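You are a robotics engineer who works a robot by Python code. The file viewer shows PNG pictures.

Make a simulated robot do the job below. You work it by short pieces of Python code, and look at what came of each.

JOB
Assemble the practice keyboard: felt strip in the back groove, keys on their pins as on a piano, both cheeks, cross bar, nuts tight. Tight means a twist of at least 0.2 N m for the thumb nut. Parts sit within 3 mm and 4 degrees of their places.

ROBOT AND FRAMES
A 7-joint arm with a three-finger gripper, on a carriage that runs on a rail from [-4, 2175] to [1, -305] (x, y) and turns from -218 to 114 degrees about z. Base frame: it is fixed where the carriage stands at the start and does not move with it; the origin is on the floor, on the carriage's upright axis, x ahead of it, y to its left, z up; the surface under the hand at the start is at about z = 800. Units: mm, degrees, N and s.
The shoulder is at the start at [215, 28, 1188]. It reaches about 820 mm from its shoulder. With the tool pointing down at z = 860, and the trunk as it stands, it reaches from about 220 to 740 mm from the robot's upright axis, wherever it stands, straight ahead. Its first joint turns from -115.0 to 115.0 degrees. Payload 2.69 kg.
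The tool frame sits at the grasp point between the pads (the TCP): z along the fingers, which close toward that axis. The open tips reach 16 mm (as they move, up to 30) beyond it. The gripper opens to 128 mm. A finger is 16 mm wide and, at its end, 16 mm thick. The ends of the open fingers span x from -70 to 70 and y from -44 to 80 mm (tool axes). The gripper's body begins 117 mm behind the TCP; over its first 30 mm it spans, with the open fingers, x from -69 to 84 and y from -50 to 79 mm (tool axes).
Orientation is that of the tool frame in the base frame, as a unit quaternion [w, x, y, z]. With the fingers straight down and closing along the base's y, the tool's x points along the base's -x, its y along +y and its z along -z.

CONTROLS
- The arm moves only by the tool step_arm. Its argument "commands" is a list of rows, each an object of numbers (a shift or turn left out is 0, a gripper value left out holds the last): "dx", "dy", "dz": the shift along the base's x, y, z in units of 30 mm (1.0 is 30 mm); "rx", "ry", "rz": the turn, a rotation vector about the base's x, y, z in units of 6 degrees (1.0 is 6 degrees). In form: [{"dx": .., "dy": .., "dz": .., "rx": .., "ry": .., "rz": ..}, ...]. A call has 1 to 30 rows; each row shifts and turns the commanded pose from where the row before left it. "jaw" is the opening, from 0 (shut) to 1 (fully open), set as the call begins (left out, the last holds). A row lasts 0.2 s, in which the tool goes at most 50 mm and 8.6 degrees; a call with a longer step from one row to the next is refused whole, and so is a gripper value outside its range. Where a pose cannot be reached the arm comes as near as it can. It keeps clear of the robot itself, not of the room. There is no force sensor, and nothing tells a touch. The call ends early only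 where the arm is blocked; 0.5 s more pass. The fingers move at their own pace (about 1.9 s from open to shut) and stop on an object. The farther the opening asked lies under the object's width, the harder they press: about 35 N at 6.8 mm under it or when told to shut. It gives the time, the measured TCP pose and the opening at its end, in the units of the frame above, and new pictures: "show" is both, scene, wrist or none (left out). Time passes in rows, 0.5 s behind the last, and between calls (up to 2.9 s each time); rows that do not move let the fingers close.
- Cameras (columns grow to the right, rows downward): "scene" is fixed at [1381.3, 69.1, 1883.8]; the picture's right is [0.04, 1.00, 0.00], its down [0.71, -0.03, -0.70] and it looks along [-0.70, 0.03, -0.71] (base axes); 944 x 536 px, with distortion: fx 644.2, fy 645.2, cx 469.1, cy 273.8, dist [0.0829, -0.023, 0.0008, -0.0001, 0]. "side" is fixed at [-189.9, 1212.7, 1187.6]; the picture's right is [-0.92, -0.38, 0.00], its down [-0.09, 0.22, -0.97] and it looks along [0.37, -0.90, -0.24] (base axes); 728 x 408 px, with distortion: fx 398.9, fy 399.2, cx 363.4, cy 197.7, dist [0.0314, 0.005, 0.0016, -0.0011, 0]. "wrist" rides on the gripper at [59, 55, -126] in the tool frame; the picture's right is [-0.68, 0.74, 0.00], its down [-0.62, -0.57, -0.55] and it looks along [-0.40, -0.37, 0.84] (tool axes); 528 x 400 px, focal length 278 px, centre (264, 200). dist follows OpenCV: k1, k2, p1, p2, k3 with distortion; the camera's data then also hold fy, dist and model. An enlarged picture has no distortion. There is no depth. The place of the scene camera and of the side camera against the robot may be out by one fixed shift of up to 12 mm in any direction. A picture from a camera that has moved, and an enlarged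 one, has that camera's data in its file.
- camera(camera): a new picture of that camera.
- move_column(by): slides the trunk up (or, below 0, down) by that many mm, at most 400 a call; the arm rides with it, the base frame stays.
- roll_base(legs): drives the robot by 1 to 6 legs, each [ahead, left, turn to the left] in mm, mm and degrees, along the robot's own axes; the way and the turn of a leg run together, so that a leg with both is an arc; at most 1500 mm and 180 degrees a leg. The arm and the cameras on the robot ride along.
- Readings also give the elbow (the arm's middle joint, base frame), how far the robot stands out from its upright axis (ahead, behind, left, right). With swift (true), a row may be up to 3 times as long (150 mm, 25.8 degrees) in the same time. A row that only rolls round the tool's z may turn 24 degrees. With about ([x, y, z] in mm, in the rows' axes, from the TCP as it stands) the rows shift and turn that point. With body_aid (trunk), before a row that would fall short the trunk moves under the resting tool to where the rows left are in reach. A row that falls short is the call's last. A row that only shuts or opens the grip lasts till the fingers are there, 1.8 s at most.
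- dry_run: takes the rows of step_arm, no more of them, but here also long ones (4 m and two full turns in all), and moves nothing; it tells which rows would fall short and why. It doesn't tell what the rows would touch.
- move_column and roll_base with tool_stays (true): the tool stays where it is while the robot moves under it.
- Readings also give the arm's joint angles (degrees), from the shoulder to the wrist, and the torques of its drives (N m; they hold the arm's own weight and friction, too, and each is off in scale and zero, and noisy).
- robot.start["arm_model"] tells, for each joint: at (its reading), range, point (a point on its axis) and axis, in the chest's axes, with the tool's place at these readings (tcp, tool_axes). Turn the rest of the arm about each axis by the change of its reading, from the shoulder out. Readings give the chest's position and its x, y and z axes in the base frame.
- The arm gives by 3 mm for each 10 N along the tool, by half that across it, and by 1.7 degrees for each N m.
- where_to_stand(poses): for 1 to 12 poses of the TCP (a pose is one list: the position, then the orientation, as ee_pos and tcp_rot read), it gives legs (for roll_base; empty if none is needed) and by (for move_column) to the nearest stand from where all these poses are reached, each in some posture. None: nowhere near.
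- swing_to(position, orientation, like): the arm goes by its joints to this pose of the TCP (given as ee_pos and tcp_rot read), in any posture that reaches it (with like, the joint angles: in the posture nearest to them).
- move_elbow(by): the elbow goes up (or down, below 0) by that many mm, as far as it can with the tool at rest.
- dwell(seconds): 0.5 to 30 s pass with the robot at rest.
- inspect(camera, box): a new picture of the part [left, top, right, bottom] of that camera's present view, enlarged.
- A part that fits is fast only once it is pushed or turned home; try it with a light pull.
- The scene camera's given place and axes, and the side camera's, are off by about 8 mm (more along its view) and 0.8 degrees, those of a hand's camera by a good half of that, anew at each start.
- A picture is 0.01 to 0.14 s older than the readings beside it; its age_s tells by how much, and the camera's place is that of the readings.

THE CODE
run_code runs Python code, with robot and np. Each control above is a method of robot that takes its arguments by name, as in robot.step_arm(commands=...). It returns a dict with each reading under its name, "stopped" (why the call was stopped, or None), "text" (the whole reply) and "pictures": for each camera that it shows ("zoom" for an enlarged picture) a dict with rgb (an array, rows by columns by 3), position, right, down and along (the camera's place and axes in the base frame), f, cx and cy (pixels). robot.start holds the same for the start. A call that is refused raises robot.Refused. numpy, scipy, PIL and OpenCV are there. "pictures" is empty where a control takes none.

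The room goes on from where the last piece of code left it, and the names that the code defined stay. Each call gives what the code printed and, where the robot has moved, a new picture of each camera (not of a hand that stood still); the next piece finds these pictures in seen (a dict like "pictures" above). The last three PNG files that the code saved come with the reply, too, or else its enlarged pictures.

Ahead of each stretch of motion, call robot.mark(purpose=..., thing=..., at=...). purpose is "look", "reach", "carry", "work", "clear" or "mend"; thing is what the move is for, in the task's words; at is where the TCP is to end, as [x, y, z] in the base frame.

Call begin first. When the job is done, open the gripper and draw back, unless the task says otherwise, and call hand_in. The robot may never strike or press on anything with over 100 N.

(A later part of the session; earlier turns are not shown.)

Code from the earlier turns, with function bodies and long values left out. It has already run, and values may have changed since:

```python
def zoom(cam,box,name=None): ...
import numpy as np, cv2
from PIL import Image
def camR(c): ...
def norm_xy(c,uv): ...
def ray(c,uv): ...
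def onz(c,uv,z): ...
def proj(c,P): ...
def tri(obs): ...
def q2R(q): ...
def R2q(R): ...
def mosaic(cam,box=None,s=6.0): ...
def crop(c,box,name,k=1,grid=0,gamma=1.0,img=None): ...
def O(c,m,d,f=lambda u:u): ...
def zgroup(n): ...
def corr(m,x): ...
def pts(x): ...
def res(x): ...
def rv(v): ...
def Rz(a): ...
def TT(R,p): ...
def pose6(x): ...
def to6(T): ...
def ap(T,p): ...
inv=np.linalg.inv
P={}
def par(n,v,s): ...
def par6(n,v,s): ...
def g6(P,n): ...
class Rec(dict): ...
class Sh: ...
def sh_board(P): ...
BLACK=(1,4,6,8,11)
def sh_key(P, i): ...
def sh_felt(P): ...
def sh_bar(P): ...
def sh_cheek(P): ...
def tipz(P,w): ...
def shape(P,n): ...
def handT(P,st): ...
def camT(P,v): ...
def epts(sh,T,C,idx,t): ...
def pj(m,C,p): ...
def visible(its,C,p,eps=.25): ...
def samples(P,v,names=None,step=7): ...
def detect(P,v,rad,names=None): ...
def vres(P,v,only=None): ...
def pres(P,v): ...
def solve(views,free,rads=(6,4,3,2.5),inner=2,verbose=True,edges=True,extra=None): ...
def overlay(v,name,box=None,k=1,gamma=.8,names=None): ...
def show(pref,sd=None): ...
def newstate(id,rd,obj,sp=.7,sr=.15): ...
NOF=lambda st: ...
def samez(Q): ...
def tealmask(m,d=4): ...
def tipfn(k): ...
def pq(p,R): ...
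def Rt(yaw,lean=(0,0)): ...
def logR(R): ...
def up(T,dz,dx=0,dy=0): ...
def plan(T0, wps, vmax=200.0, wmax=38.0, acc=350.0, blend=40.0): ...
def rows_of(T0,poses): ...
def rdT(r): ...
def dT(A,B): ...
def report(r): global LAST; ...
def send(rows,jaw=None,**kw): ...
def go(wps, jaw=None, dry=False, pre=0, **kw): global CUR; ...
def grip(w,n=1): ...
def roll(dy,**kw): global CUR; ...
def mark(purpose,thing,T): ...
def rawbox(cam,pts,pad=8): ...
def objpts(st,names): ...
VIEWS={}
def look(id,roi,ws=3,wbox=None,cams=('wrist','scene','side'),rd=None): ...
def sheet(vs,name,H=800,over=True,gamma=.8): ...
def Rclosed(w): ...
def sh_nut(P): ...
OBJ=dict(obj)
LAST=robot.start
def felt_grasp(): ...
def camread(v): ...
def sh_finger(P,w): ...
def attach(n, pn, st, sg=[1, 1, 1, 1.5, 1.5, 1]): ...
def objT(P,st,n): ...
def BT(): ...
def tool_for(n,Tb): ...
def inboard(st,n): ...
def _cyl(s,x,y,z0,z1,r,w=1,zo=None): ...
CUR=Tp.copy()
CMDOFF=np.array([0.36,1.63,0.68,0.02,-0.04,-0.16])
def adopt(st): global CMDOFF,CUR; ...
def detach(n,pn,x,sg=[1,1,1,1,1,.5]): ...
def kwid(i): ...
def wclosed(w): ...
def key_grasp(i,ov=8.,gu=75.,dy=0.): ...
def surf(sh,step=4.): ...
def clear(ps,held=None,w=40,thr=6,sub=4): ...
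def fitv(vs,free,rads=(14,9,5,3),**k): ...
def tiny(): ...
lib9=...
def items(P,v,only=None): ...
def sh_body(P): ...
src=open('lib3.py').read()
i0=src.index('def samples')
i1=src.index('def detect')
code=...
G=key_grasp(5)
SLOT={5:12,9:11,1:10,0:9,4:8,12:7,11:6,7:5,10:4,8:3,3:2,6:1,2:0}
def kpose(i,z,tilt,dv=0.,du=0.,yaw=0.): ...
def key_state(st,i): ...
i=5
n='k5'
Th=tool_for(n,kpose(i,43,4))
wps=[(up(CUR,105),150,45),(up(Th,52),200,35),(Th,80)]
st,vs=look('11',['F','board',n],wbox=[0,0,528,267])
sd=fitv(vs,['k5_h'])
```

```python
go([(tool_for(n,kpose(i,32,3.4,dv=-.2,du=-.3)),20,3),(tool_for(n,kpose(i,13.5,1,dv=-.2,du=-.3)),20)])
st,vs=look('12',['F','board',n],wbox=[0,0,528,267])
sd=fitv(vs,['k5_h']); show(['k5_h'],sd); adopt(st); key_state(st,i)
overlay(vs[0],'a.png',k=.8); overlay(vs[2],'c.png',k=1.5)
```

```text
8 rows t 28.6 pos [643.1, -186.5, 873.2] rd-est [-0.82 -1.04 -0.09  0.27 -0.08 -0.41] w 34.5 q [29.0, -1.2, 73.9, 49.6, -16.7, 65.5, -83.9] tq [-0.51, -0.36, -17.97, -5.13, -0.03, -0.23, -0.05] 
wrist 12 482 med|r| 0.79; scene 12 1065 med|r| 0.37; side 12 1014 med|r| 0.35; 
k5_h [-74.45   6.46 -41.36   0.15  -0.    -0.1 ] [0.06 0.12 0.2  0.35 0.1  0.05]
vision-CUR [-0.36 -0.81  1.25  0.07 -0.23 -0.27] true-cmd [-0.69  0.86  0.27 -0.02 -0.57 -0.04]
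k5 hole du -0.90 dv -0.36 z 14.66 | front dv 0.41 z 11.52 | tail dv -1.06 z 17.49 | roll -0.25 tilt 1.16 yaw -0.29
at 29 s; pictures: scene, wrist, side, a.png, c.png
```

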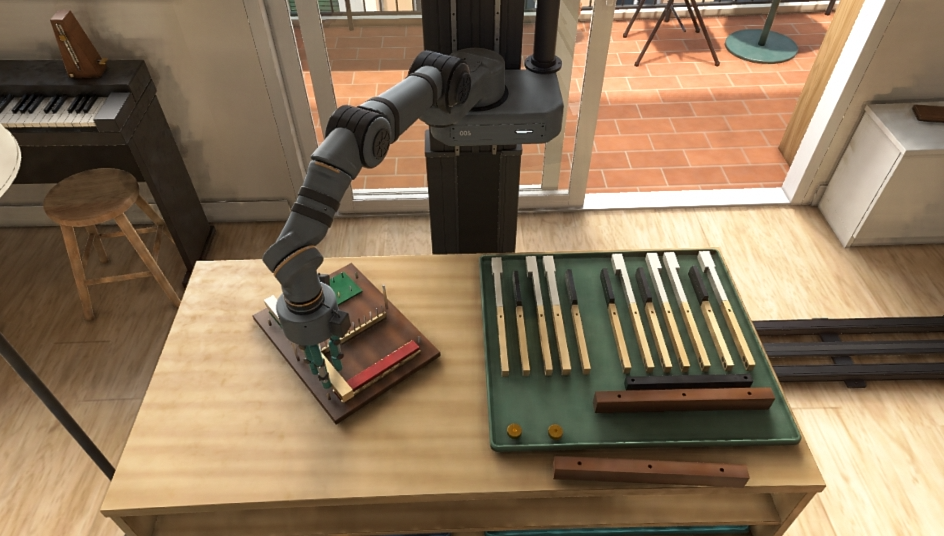

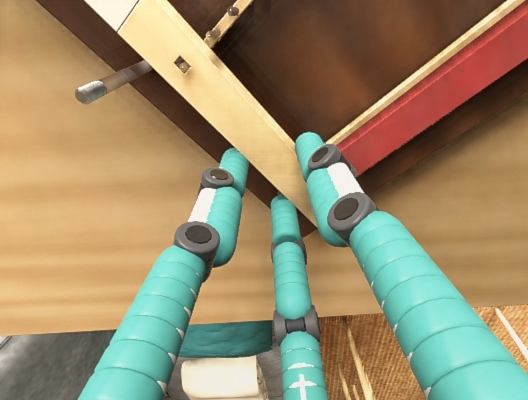

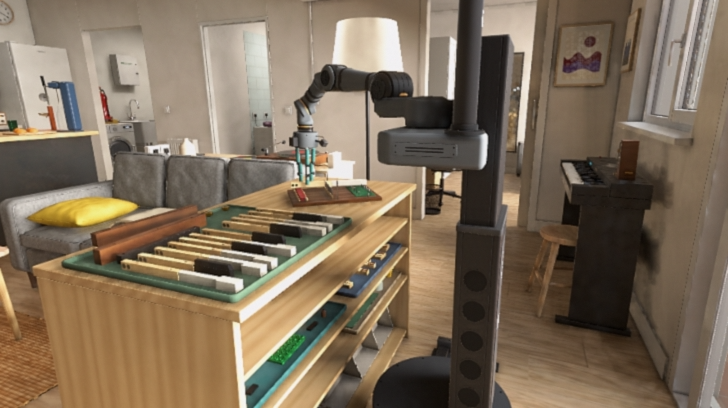

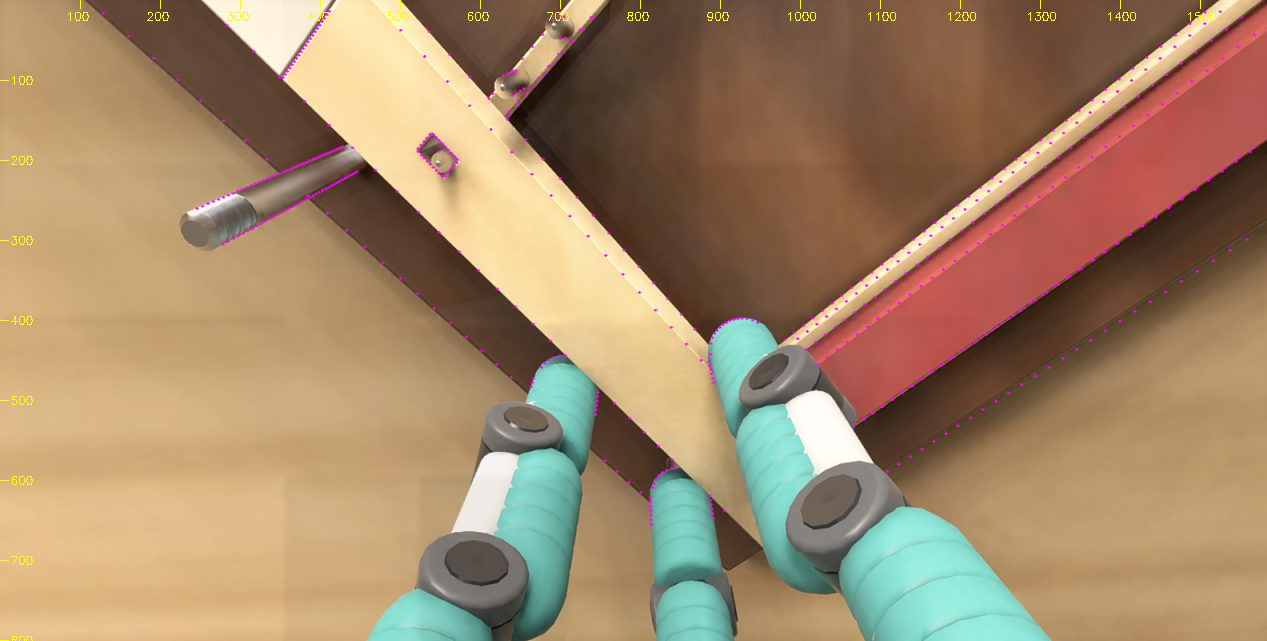

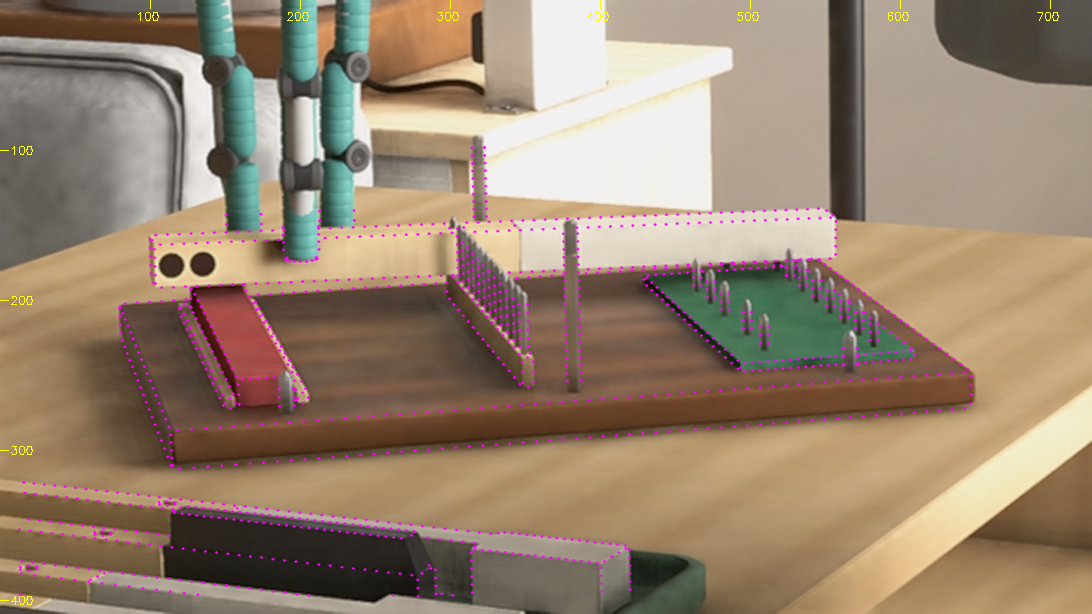

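```python
NAME={5:'top C key',9:'B key',1:'A sharp key',0:'A key',4:'G sharp key',12:'G key',11:'F sharp key',7:'F key',10:'E key',8:'D sharp key',3:'D key',6:'C sharp key',2:'low C key'}
CNT=[12]
def nid():
    CNT[0]+=1; return str(CNT[0])
def seat(i): detach('k%d'%i,'k%d_b'%i,to6(kpose(i,13,0)),[1,.6,.5,1,.5,.3])
def board_check(st,keys=None,img=True):
    vs=[dict(cam='scene',m=mosaic('scene',[240,250,450,430]),st=st),dict(cam='side',m=mosaic('side',[280,160,400,225]),st=st)]
    on=[n for n in st['obj'] if st['obj'][n][0]=='board']
    for v in vs: v['use']=['board']+on
    par6('board_t',g6(P,OBJ['board'][1]),[2,2,.02,.005,.005,1]); old=st['obj']['board']; st['obj']['board']=('world','board_t')
    sd=solve(vs,['board_t']+[st['obj'][n][1] for n in on],rads=(6,4,3))
    print('board moved',g6(P,'board_t')-g6(P,OBJ['board'][1]))
    for n in on:
        if n[0]=='k' and (keys is None or int(n[1:]) in keys): key_state(st,int(n[1:]))
        elif n[0]!='k' and keys is None: print(n,inboard(st,n))
    VIEWS[st['id']+'b']=vs
    if img:
        a=overlay(vs[0],None,k=.75); b=crop(vs[1]['m'],[0,0,9999,9999],None,k=a.shape[1]/vs[1]['m']['rgb'].shape[1]); w=min(a.shape[1],b.shape[1]); Image.fromarray(np.vstack([a[:,:w],b[:,:w]])).save('a.png')
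    st['obj']['board']=old
    return vs
def reach_key(i,lift=True,jaw=None):
    G=key_grasp(i); wps=([(up(CUR,32),120,25)] if lift else [])+[(up(G,50),200,30),(up(G,15),80)]
    print('clear',clear(plan(CUR,wps),w=wclosed(kwid(i))+7.5,thr=4))
    mark('reach',NAME[i],G); go(wps,jaw=jaw)
    st,vs=look(nid(),['F'],cams=('wrist',),wbox=[0,0,528,267]); fitv(vs,[]); adopt(st); print('to grasp',dT(key_grasp(i),CUR)); return st,vs
mark('clear',NAME[5],up(CUR,22))
go([(up(CUR,22),80)],jaw=41,pre=1); seat(5)
st,vs=reach_key(9,lift=False,jaw=wclosed(kwid(9))+7.5)
_=board_check(st)
```

```text
4 rows t 30.3 pos [642.8, -186.2, 896.6] rd-est [-0.75  0.07  0.06  0.05  0.59 -0.03] w 40.5 q [29.0, -1.3, 70.9, 50.9, -17.8, 68.0, -84.4] tq [-0.89, -0.4, -17.62, -4.8, -0.01, -0.05, -0.05] 
clear {}
23 rows t 35.3 pos [569.1, 512.2, 863.4] rd-est [-0.72  1.35 -1.4   0.23  0.11 -0.17] w 29.5 q [-30.2, -9.5, 72.1, 56.9, -15.6, 59.6, 23.5] tq [0.16, -0.76, -17.35, -4.44, 0.04, -0.06, -0.01] 
wrist 13 878 med|r| 0.23; 
vision-CUR [ 1.24  0.66 -0.98  0.18  0.18 -0.15] true-cmd [ 0.55  1.52 -0.72  0.16 -0.4  -0.19]
to grasp [ -1.24  -0.66 -14.02  -0.18  -0.18   0.15]
scene 13 1572 med|r| 0.28; side 13 737 med|r| 0.46; 
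board moved [ 0.03 -0.    0.    0.    0.   -0.  ]
k5 hole du -0.50 dv -0.29 z 13.03 | front dv 0.11 z 13.15 | tail dv -0.65 z 12.93 | roll -0.01 tilt -0.04 yaw -0.15
felt [126.52  -0.03  -0.05  -0.28  -0.03   0.06]
at 35 s; pictures: scene, wrist, side, a.png
```

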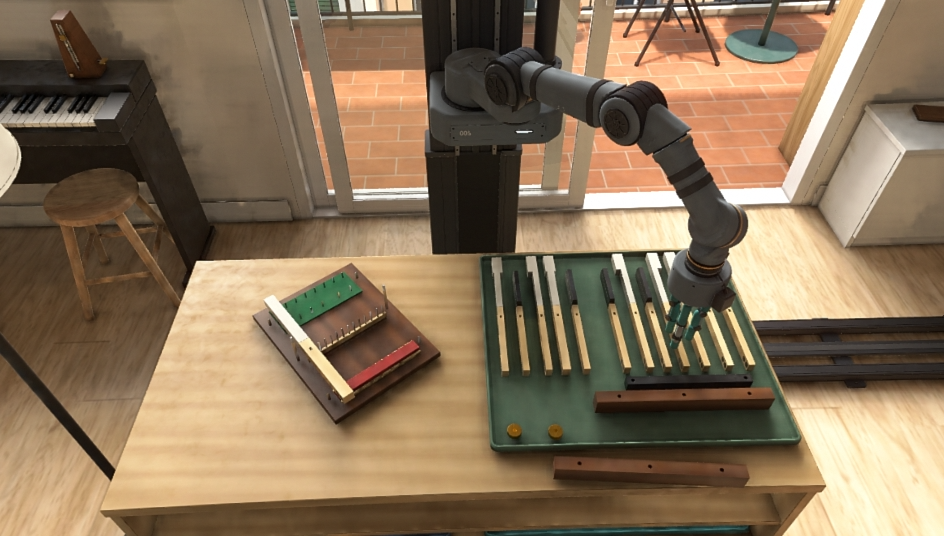

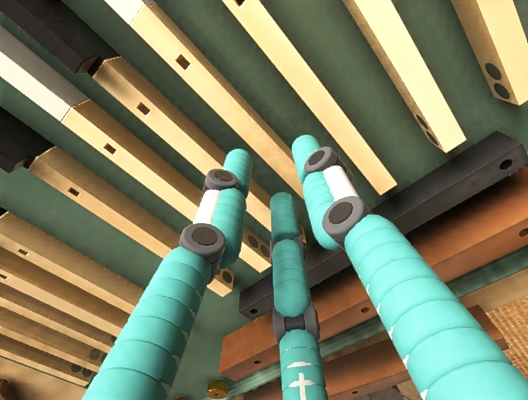

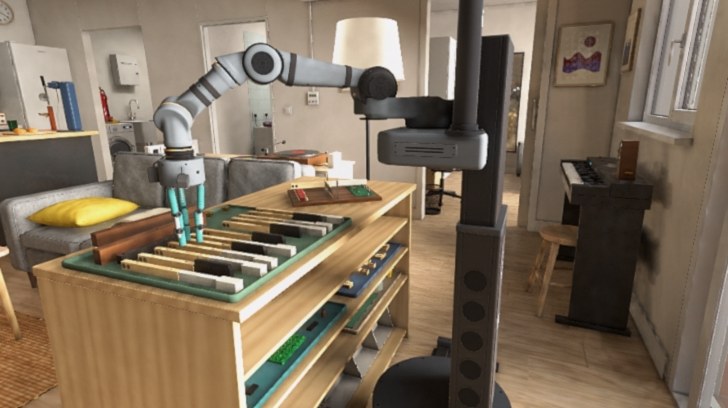

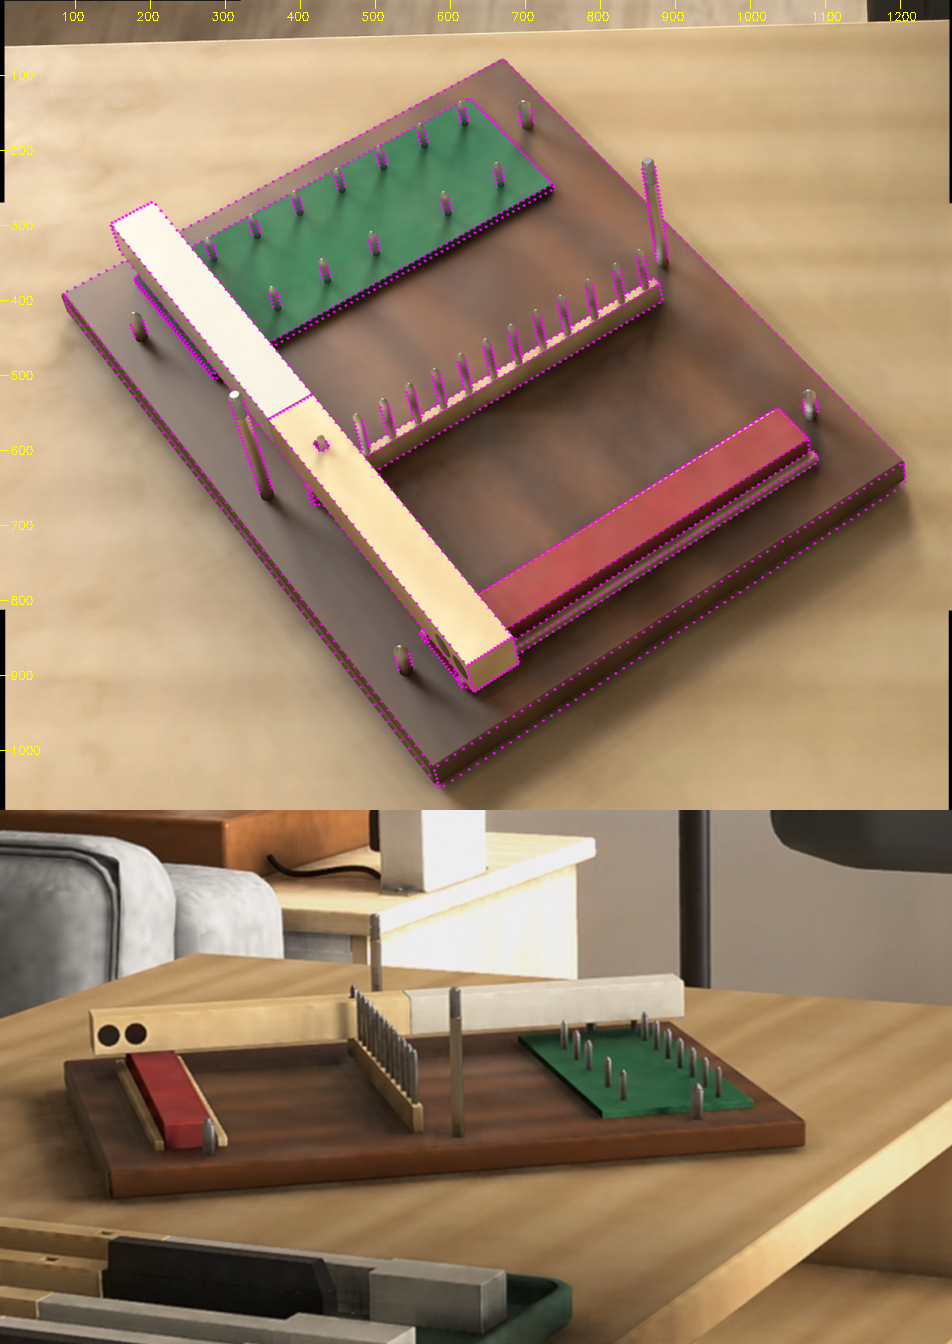

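```python
lib11='''
def offs(T,e): return TT(rv(e[3:])@T[:3,:3],T[:3,3]+e[:3])
def region(T): return 'board' if T[1,3]<80 else 'tray'
def adopt(st,learn=True):
    global CUR,ENOW
    H=handT(P,st); print('true-aim',dT(H,CUR),end=' '); ENOW=dT(H,CMD); CUR=H; r=region(H)
    if learn: EM[r]=EM[r]*.75+ENOW*.25
    ELOG.append((st['id'],r,ENOW.copy(),learn)); print('true-cmd',ENOW)
def go(wps,jaw=None,dry=False,pre=0,k=None,post=0,**kw):
    global CUR,CMD,ENOW
    if not isinstance(wps,list): wps=[wps]
    end=wps[-1][0] if isinstance(wps[-1],tuple) else wps[-1]
    if k is None: k=0. if np.linalg.norm(end[:3,3]-CUR[:3,3])>60 else .5
    e1=EM[region(end)]+k*(ENOW-EM[region(end)]); e0=dT(CUR,CMD)
    ps=plan(CUR,wps,**kw); n=len(ps)
    s=np.cumsum([np.linalg.norm(dT(b,a)) for a,b in zip([CUR]+ps[:-1],ps)]); s=np.clip(s/max(s[-1],1e-9)*(1 if k==0 else 4),0,1)
    cs=[offs(p_,-(e0+(e1-e0)*f)) for p_,f in zip(ps,s)]
    rows=[{'dz':0.}]*pre+rows_of(CMD,cs)+[{'dz':0.}]*post
    if dry:
        print(len(rows),'rows;',robot.dry_run(commands=rows[:30])['text']); return ps
    r=send(rows,jaw); CMD=cs[-1]; CUR=ps[-1]; ENOW=e1; print(len(rows),'rows',end=' '); report(r)
    if r['stopped']: raise RuntimeError('stopped')
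    return r
def roll(dy,**kw):
    global CUR,CMD
    r=robot.roll_base(legs=[[0,float(dy),0]],**kw)
    if not kw.get('tool_stays'): CUR=up(CUR,0,0,dy); CMD=up(CMD,0,0,dy)
    report(r); print(r['robot x, y, heading'],r['chest position']); return r
'''
open('lib11.py','w').write(lib11); exec(lib11)
CMD=offs(CUR,-CMDOFF); ENOW=CMDOFF.copy(); ELOG=[]
EM={'board':np.array([.15,1.9,.4,0,-.35,0]),'tray':np.array([.4,.75,.2,.16,-.3,-.1])}
def pick_key(i):
    n='k%d'%i; G=key_grasp(i); mark('reach',NAME[i],G)
    go([(up(G,9.5),40,3),(G,40)]); grip(0)
    st,vs=look(nid(),['F',n],cams=('wrist','scene'),wbox=[0,0,528,267])
    par6(n+'_1',g6(P,n+'_0'),[2,2,.5,2,.3,2]); st['obj'][n]=('world',n+'_1')
    sd=fitv(vs,[n+'_1']); adopt(st); attach(n,n+'_h',st); print('key moved',g6(P,n+'_1')-g6(P,n+'_0'),'in hand',g6(P,n+'_h'))
    return st,vs
def carry_key(i,dv=3.,z=45,tilt=5):
    n='k%d'%i; Th=tool_for(n,kpose(i,z,tilt,dv=dv,yaw=-.2))
    wps=[(up(CUR,105),150,45),(up(Th,52),200,35),(Th,80)]
    c=clear(plan(CUR,wps),held=n,w=22,thr=5); print('clear',c)
    assert all(float(v.split('@')[0])>1.5 for v in c.values())
    mark('carry',NAME[i],tool_for(n,kpose(i,19,4))); go(wps)
    return hover_look(i)
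def hover_look(i,learn=True):
    n='k%d'%i
    st,vs=look(nid(),['F','board',n],wbox=[0,0,528,267])
    sd=fitv(vs,[n+'_h']); adopt(st,learn); print('in hand',g6(P,n+'_h')); ks=key_state(st,i)
    a=overlay(vs[0],None,k=.6); b=overlay(vs[2],None,k=a.shape[1]/vs[2]['m']['rgb'].shape[1]); w=min(a.shape[1],b.shape[1]); Image.fromarray(np.vstack([a[:,:w],b[:,:w]])).save('a.png')
    return st,vs,ks
st,vs=pick_key(9)
st,vs,ks=carry_key(9)
```

```text
3 rows t 36.4 pos [569.3, 511.1, 849.2] rd-est [-0.52  0.25 -0.6   0.23  0.11 -0.06] w 29.5 q [-30.2, -9.5, 73.9, 56.6, -15.0, 57.6, 24.1] tq [-0.87, -0.62, -17.13, -4.28, -0.11, -0.15, -0.05] 
t 37.1 pos [569.3, 511.1, 849.0] rd-est [-0.52  0.25 -0.8   0.23  0.11 -0.06] w 21.6 q [-30.2, -9.6, 73.9, 56.6, -15.0, 57.6, 24.1] tq [-0.55, -0.46, -17.07, -4.71, -0.06, 0.0, -0.08] 
wrist 14 731 med|r| 0.22; scene 14 1276 med|r| 0.13; 
true-aim [-0.2  -0.05 -0.64  0.24  0.13 -0.07] true-cmd [ 0.27  1.09 -0.89  0.39 -0.21 -0.22]
key moved [ 0.06  0.11  0.06 -0.02  0.04 -0.05] in hand [-74.65   4.63 -40.4   -0.26  -0.09   0.02]
clear {'k9-k5': '4.5@100%'}
26 rows t 42.8 pos [629.1, -170.5, 907.3] rd-est [ 1.12 -1.44 -1.29  0.42  0.25 -0.32] w 21.6 q [31.4, -2.9, 63.0, 66.4, -9.0, 57.8, -85.4] tq [-0.69, -0.39, -17.28, -4.43, 0.06, 0.01, 0.02] 
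wrist 15 613 med|r| 0.57; scene 15 1286 med|r| 0.29; side 15 1134 med|r| 0.42; 
true-aim [ 0.64 -0.76 -0.73  0.31  0.15 -0.17] true-cmd [ 0.79  1.14 -0.33  0.31 -0.2  -0.17]
in hand [-74.71   4.58 -40.58  -0.2   -0.07  -0.03]
k9 hole du 0.07 dv 2.45 z 44.02 | front dv 3.66 z 30.39 | tail dv 1.35 z 56.31 | roll 0.40 tilt 5.05 yaw -0.43
at 43 s; pictures: scene, wrist, side, a.png
```

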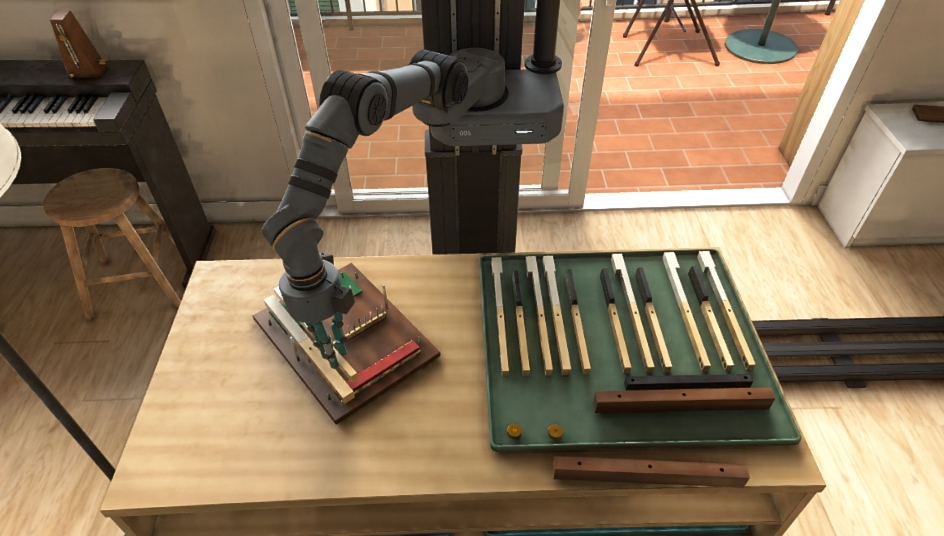

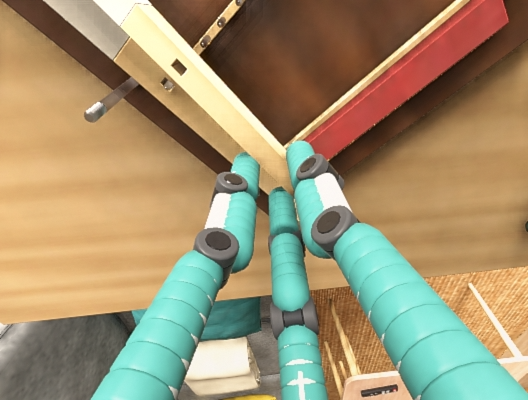

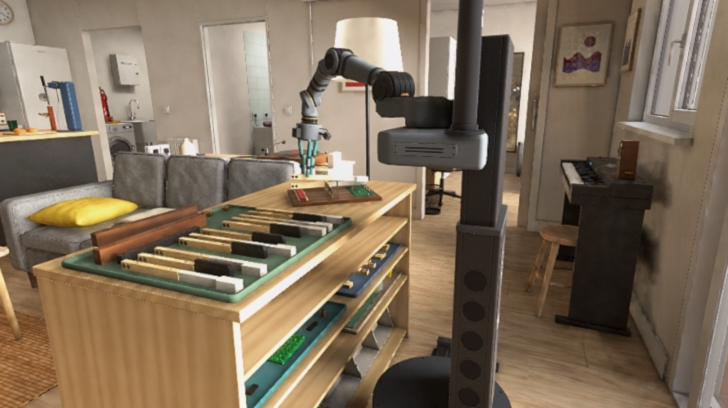

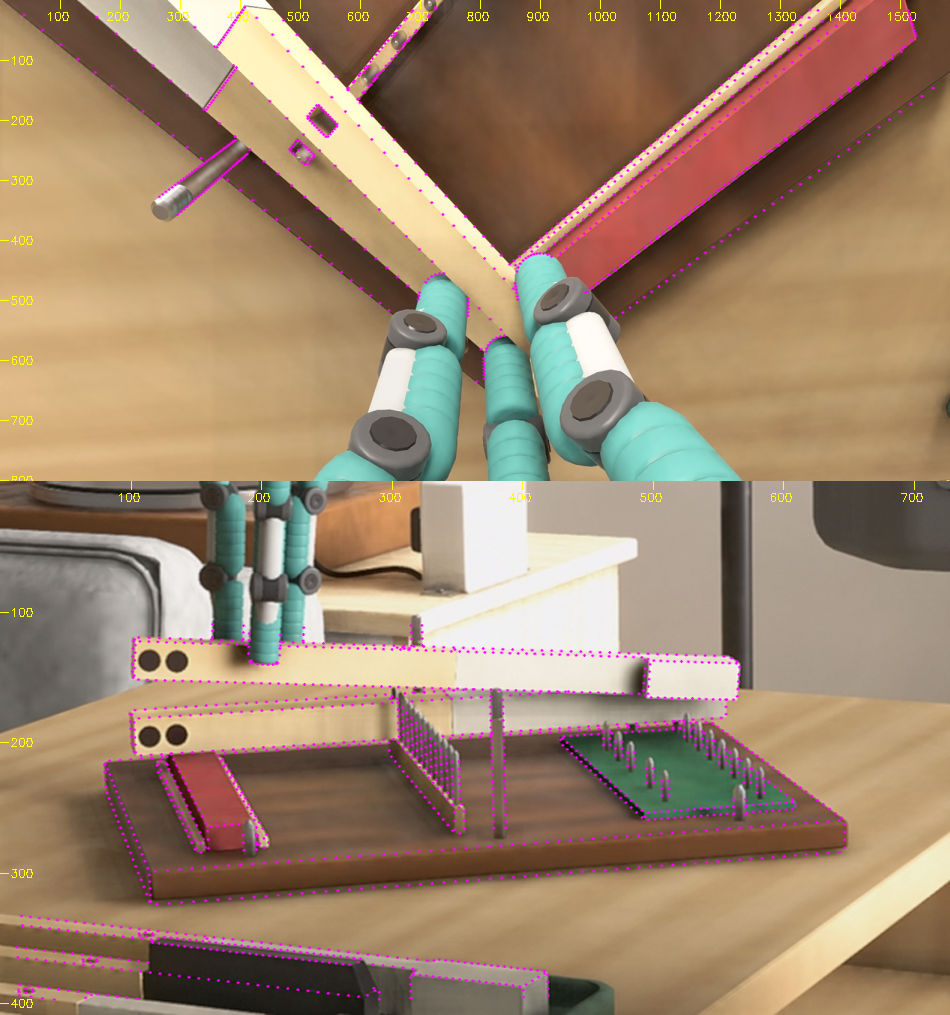

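```python
def finger_low(T,w,which=(0,1,2)):
    a=np.linspace(0,2*np.pi,16,endpoint=False); R=w/2+8; f=np.c_[7*np.cos(a),R+7*np.sin(a),0*a+tipz(P,w)]
    return min(ap(inv(BT())@T,f@Rz(120*k).T)[:,2].min() for k in which)
def insert_key(i,tilt=4.,margin=1.3,dv=.2):
    n='k%d'%i; w=LAST['grip_width']
    zf=19+33+margin-finger_low(tool_for(n,kpose(i,19,tilt)),w); print('zf',zf)
    wps=[(tool_for(n,kpose(i,42,5,dv=dv,du=.2,yaw=-.05)),20,1.5),(tool_for(n,kpose(i,34,4.8,dv=dv,du=.3,yaw=-.05)),18,3),(tool_for(n,kpose(i,zf,tilt,dv=dv,du=.3)),22)]
    mark('carry',NAME[i],wps[-1][0]); go(wps)
    return hover_look(i,learn=False)
st,vs,ks=insert_key(9)
```

```text
zf 19.24206745738161
7 rows t 44.6 pos [629.7, -169.3, 881.5] rd-est [-0.66  0.96 -0.31  0.35  0.46  0.16] w 21.6 q [30.7, -2.8, 67.2, 63.4, -10.0, 56.6, -84.2] tq [-1.93, -1.47, -17.41, -4.9, 0.48, 0.1, -0.02] 
wrist 16 579 med|r| 0.65; scene 16 1217 med|r| 0.33; side 16 1086 med|r| 0.41; 
true-aim [ 0.55  0.82  0.32 -0.05  0.49  0.26] true-cmd [1.1  2.25 0.27 0.14 0.23 0.15]
in hand [-74.83   5.31 -39.33   1.08   0.56  -0.14]
k9 hole du 0.68 dv 1.11 z 21.36 | front dv 0.73 z 13.38 | tail dv 1.46 z 28.55 | roll 1.55 tilt 2.95 yaw 0.18
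at 45 s; pictures: scene, wrist, side, a.png
```

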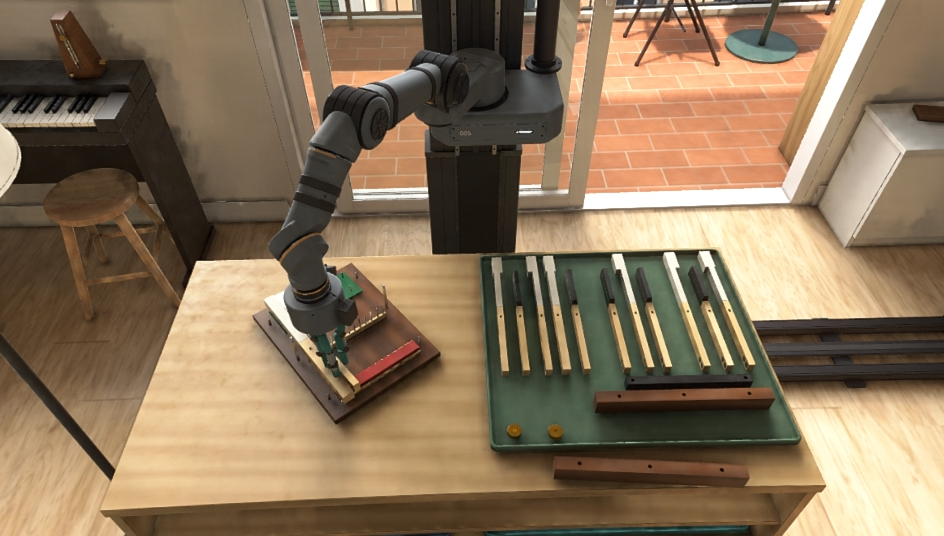

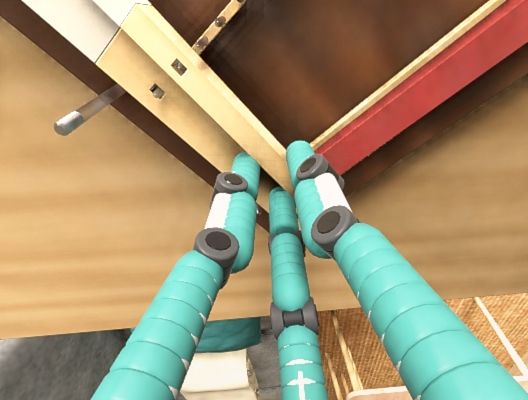

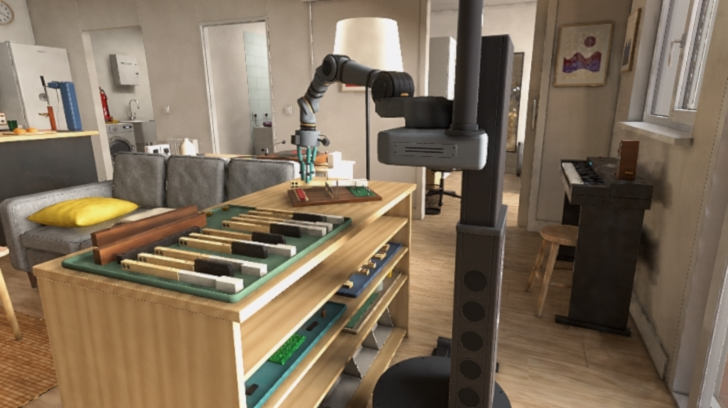

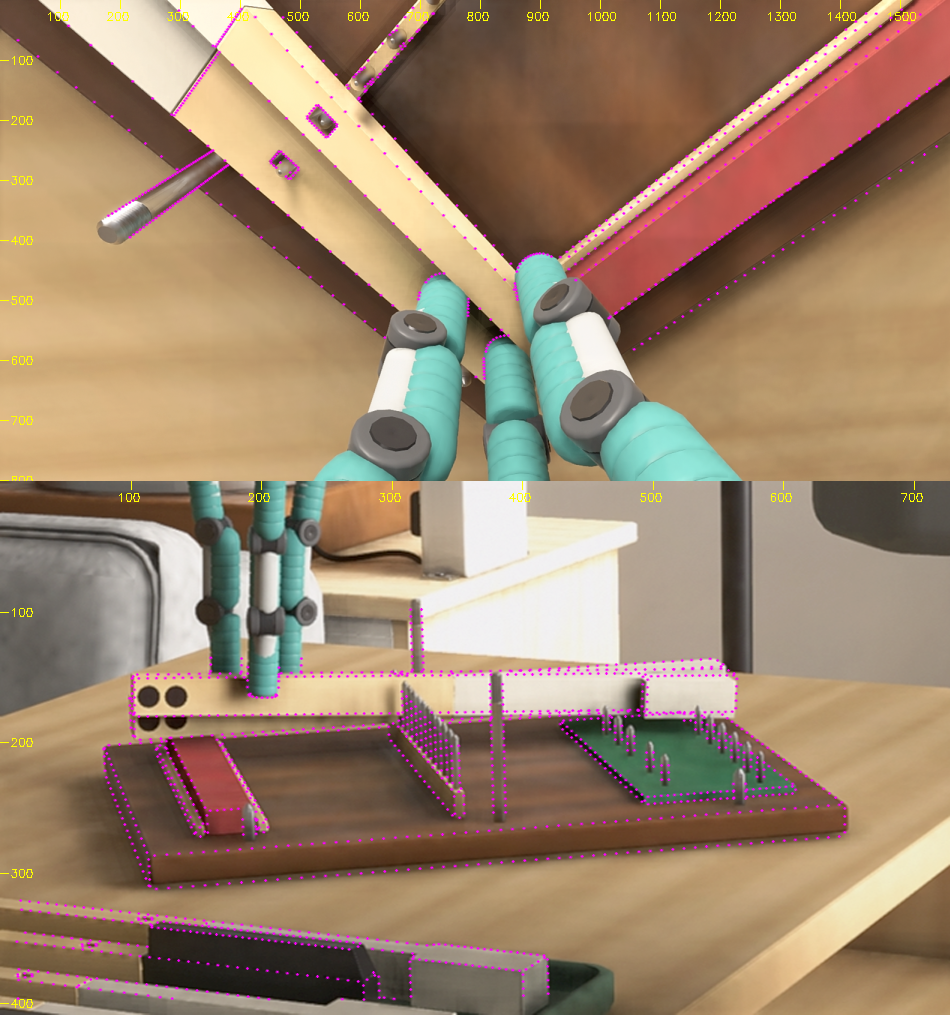

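```python
par6('k5_t',g6(P,'k5_b'),[1,1,1,1.5,1,.5]); st['obj']['k5']=('board','k5_t'); par6('k9_t',g6(P,'k9_h'),[2,2,2,3,2,1]); st['obj']['k9']=('tool','k9_t')
par6('board_t',g6(P,'board'),[2,2,.02,.005,.005,1]); st['obj']['board']=('world','board_t')
sd=fitv(vs,['k9_t','k5_t','board_t'],rads=(6,4,3)); show(['k9_t','k5_t','board_t','board'],sd); key_state(st,9); key_state(st,5)
overlay(vs[0],'a.png',[250,0,1000,700],k=1.5); overlay(vs[1],'b.png',[0,150,800,950],k=1.5); crop(vs[2]['m'],[80,100,680,320],'c.png',k=2.6)
```

```text
wrist 16 568 med|r| 0.60; scene 16 1222 med|r| 0.34; side 16 1090 med|r| 0.43; 
k9_t [-74.72   5.83 -38.79   2.05   0.67  -0.29] [0.07 0.2  0.2  0.57 0.1  0.06]
k5_t [ 16.22 -82.47  12.88  -0.08   0.03  -0.17] [0.07 0.13 0.12 0.39 0.04 0.04]
board_t [ 518.22 -170.86  816.98    0.     -0.     37.8 ] [0.04 0.03 0.02 0.   0.   0.02]
board [ 518.19 -170.88  816.98    0.      0.     37.78] 
k9 hole du 0.78 dv 1.63 z 21.68 | front dv 1.62 z 13.76 | tail dv 1.63 z 28.82 | roll 2.57 tilt 2.93 yaw 0.07
k5 hole du -0.75 dv -0.28 z 12.88 | front dv 0.16 z 12.97 | tail dv -0.68 z 12.80 | roll -0.08 tilt -0.03 yaw -0.17
at 45 s; pictures: a.png, b.png, c.png
```

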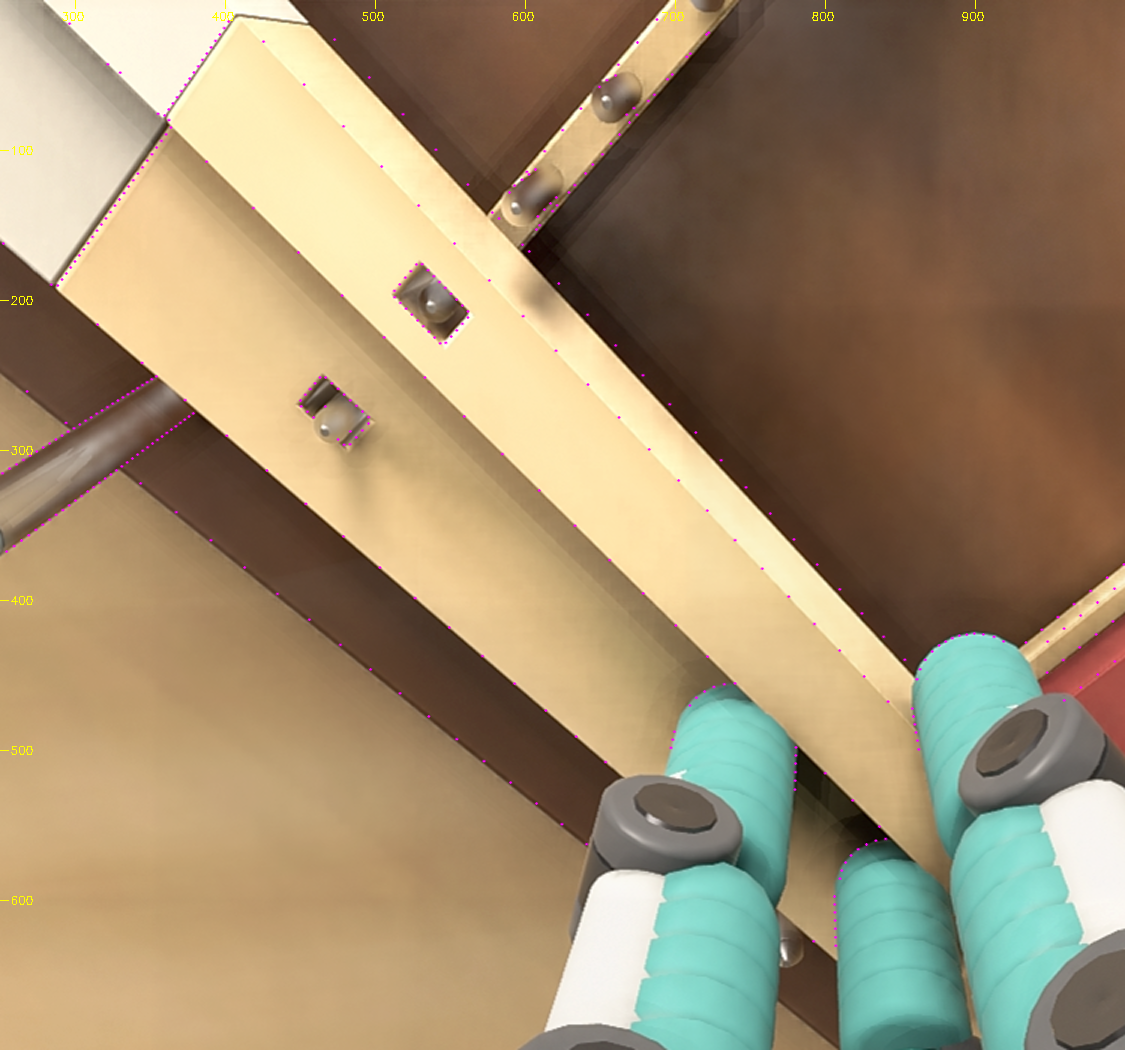

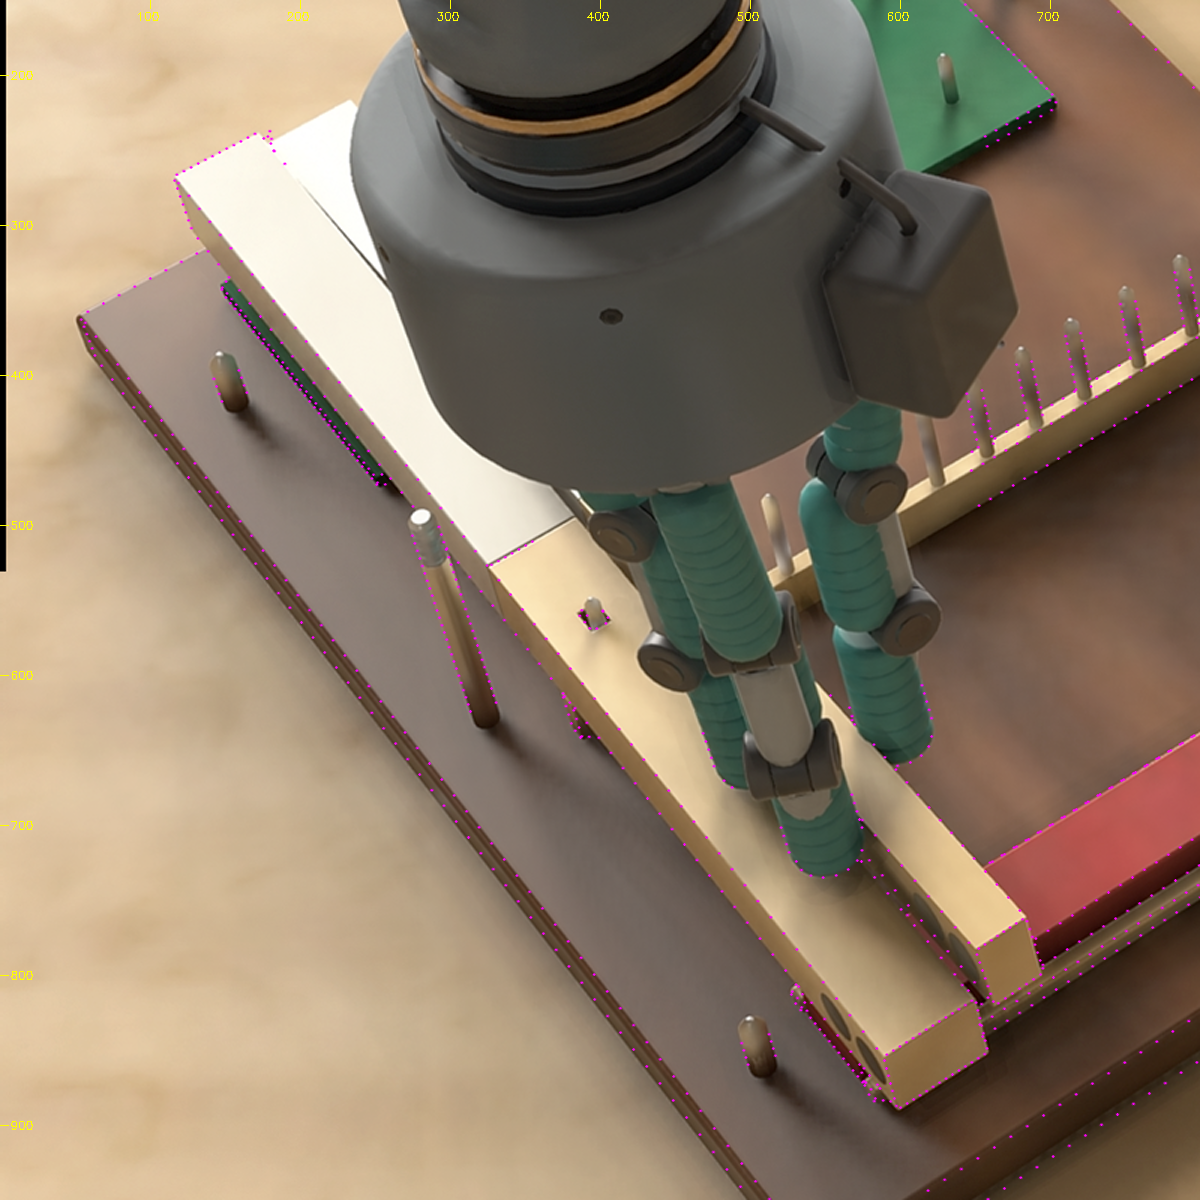

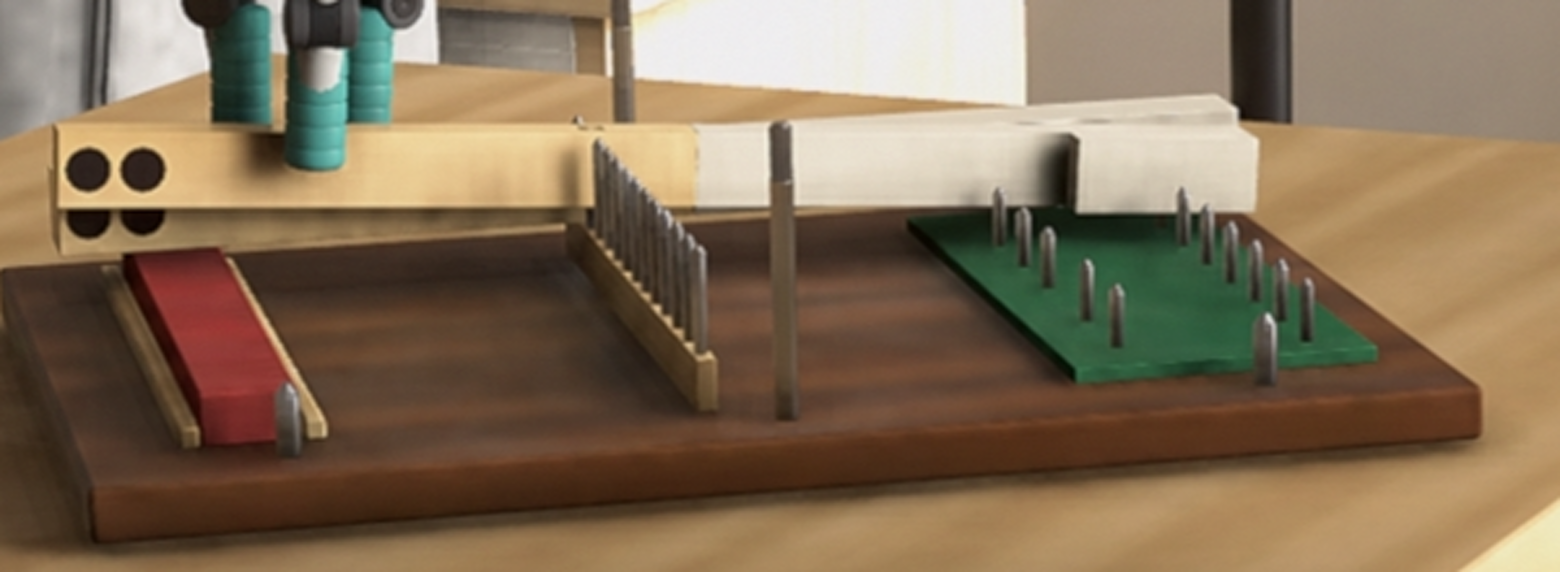

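```python
def release_key(i,w=29.4,chk=True):
    mark('clear',NAME[i],CUR); grip(w); seat(i)
    if chk:
        n='k%d'%i; st,vs=look(nid(),['F','board',n],wbox=[0,0,528,267])
        sd=fitv(vs,[n+'_b']); adopt(st); ks=key_state(st,i)
        a=overlay(vs[0],None,k=.6); b=overlay(vs[2],None,k=a.shape[1]/vs[2]['m']['rgb'].shape[1]); w=min(a.shape[1],b.shape[1]); Image.fromarray(np.vstack([a[:,:w],b[:,:w]])).save('a.png')
        return st,vs,ks
st,vs,ks=release_key(9)
```

```text
t 45.2 pos [629.8, -169.0, 881.8] rd-est [-1.1   0.44 -0.33  0.43 -0.14  0.15] w 29.2 q [30.8, -2.8, 67.2, 63.5, -9.8, 56.6, -84.5] tq [-0.41, -0.24, -16.63, -4.58, 0.0, 0.08, -0.09] 
wrist 17 616 med|r| 0.54; scene 17 1215 med|r| 0.31; side 17 1079 med|r| 0.33; 
true-aim [ 0.08  0.29  0.84  0.3  -0.41 -0.04] true-cmd [ 1.17  2.54  1.1   0.45 -0.18  0.11]
k9 hole du 0.78 dv 0.22 z 12.94 | front dv -0.58 z 13.13 | tail dv 0.94 z 12.76 | roll 0.20 tilt -0.07 yaw 0.30
at 45 s; pictures: scene, wrist, side, a.png
```

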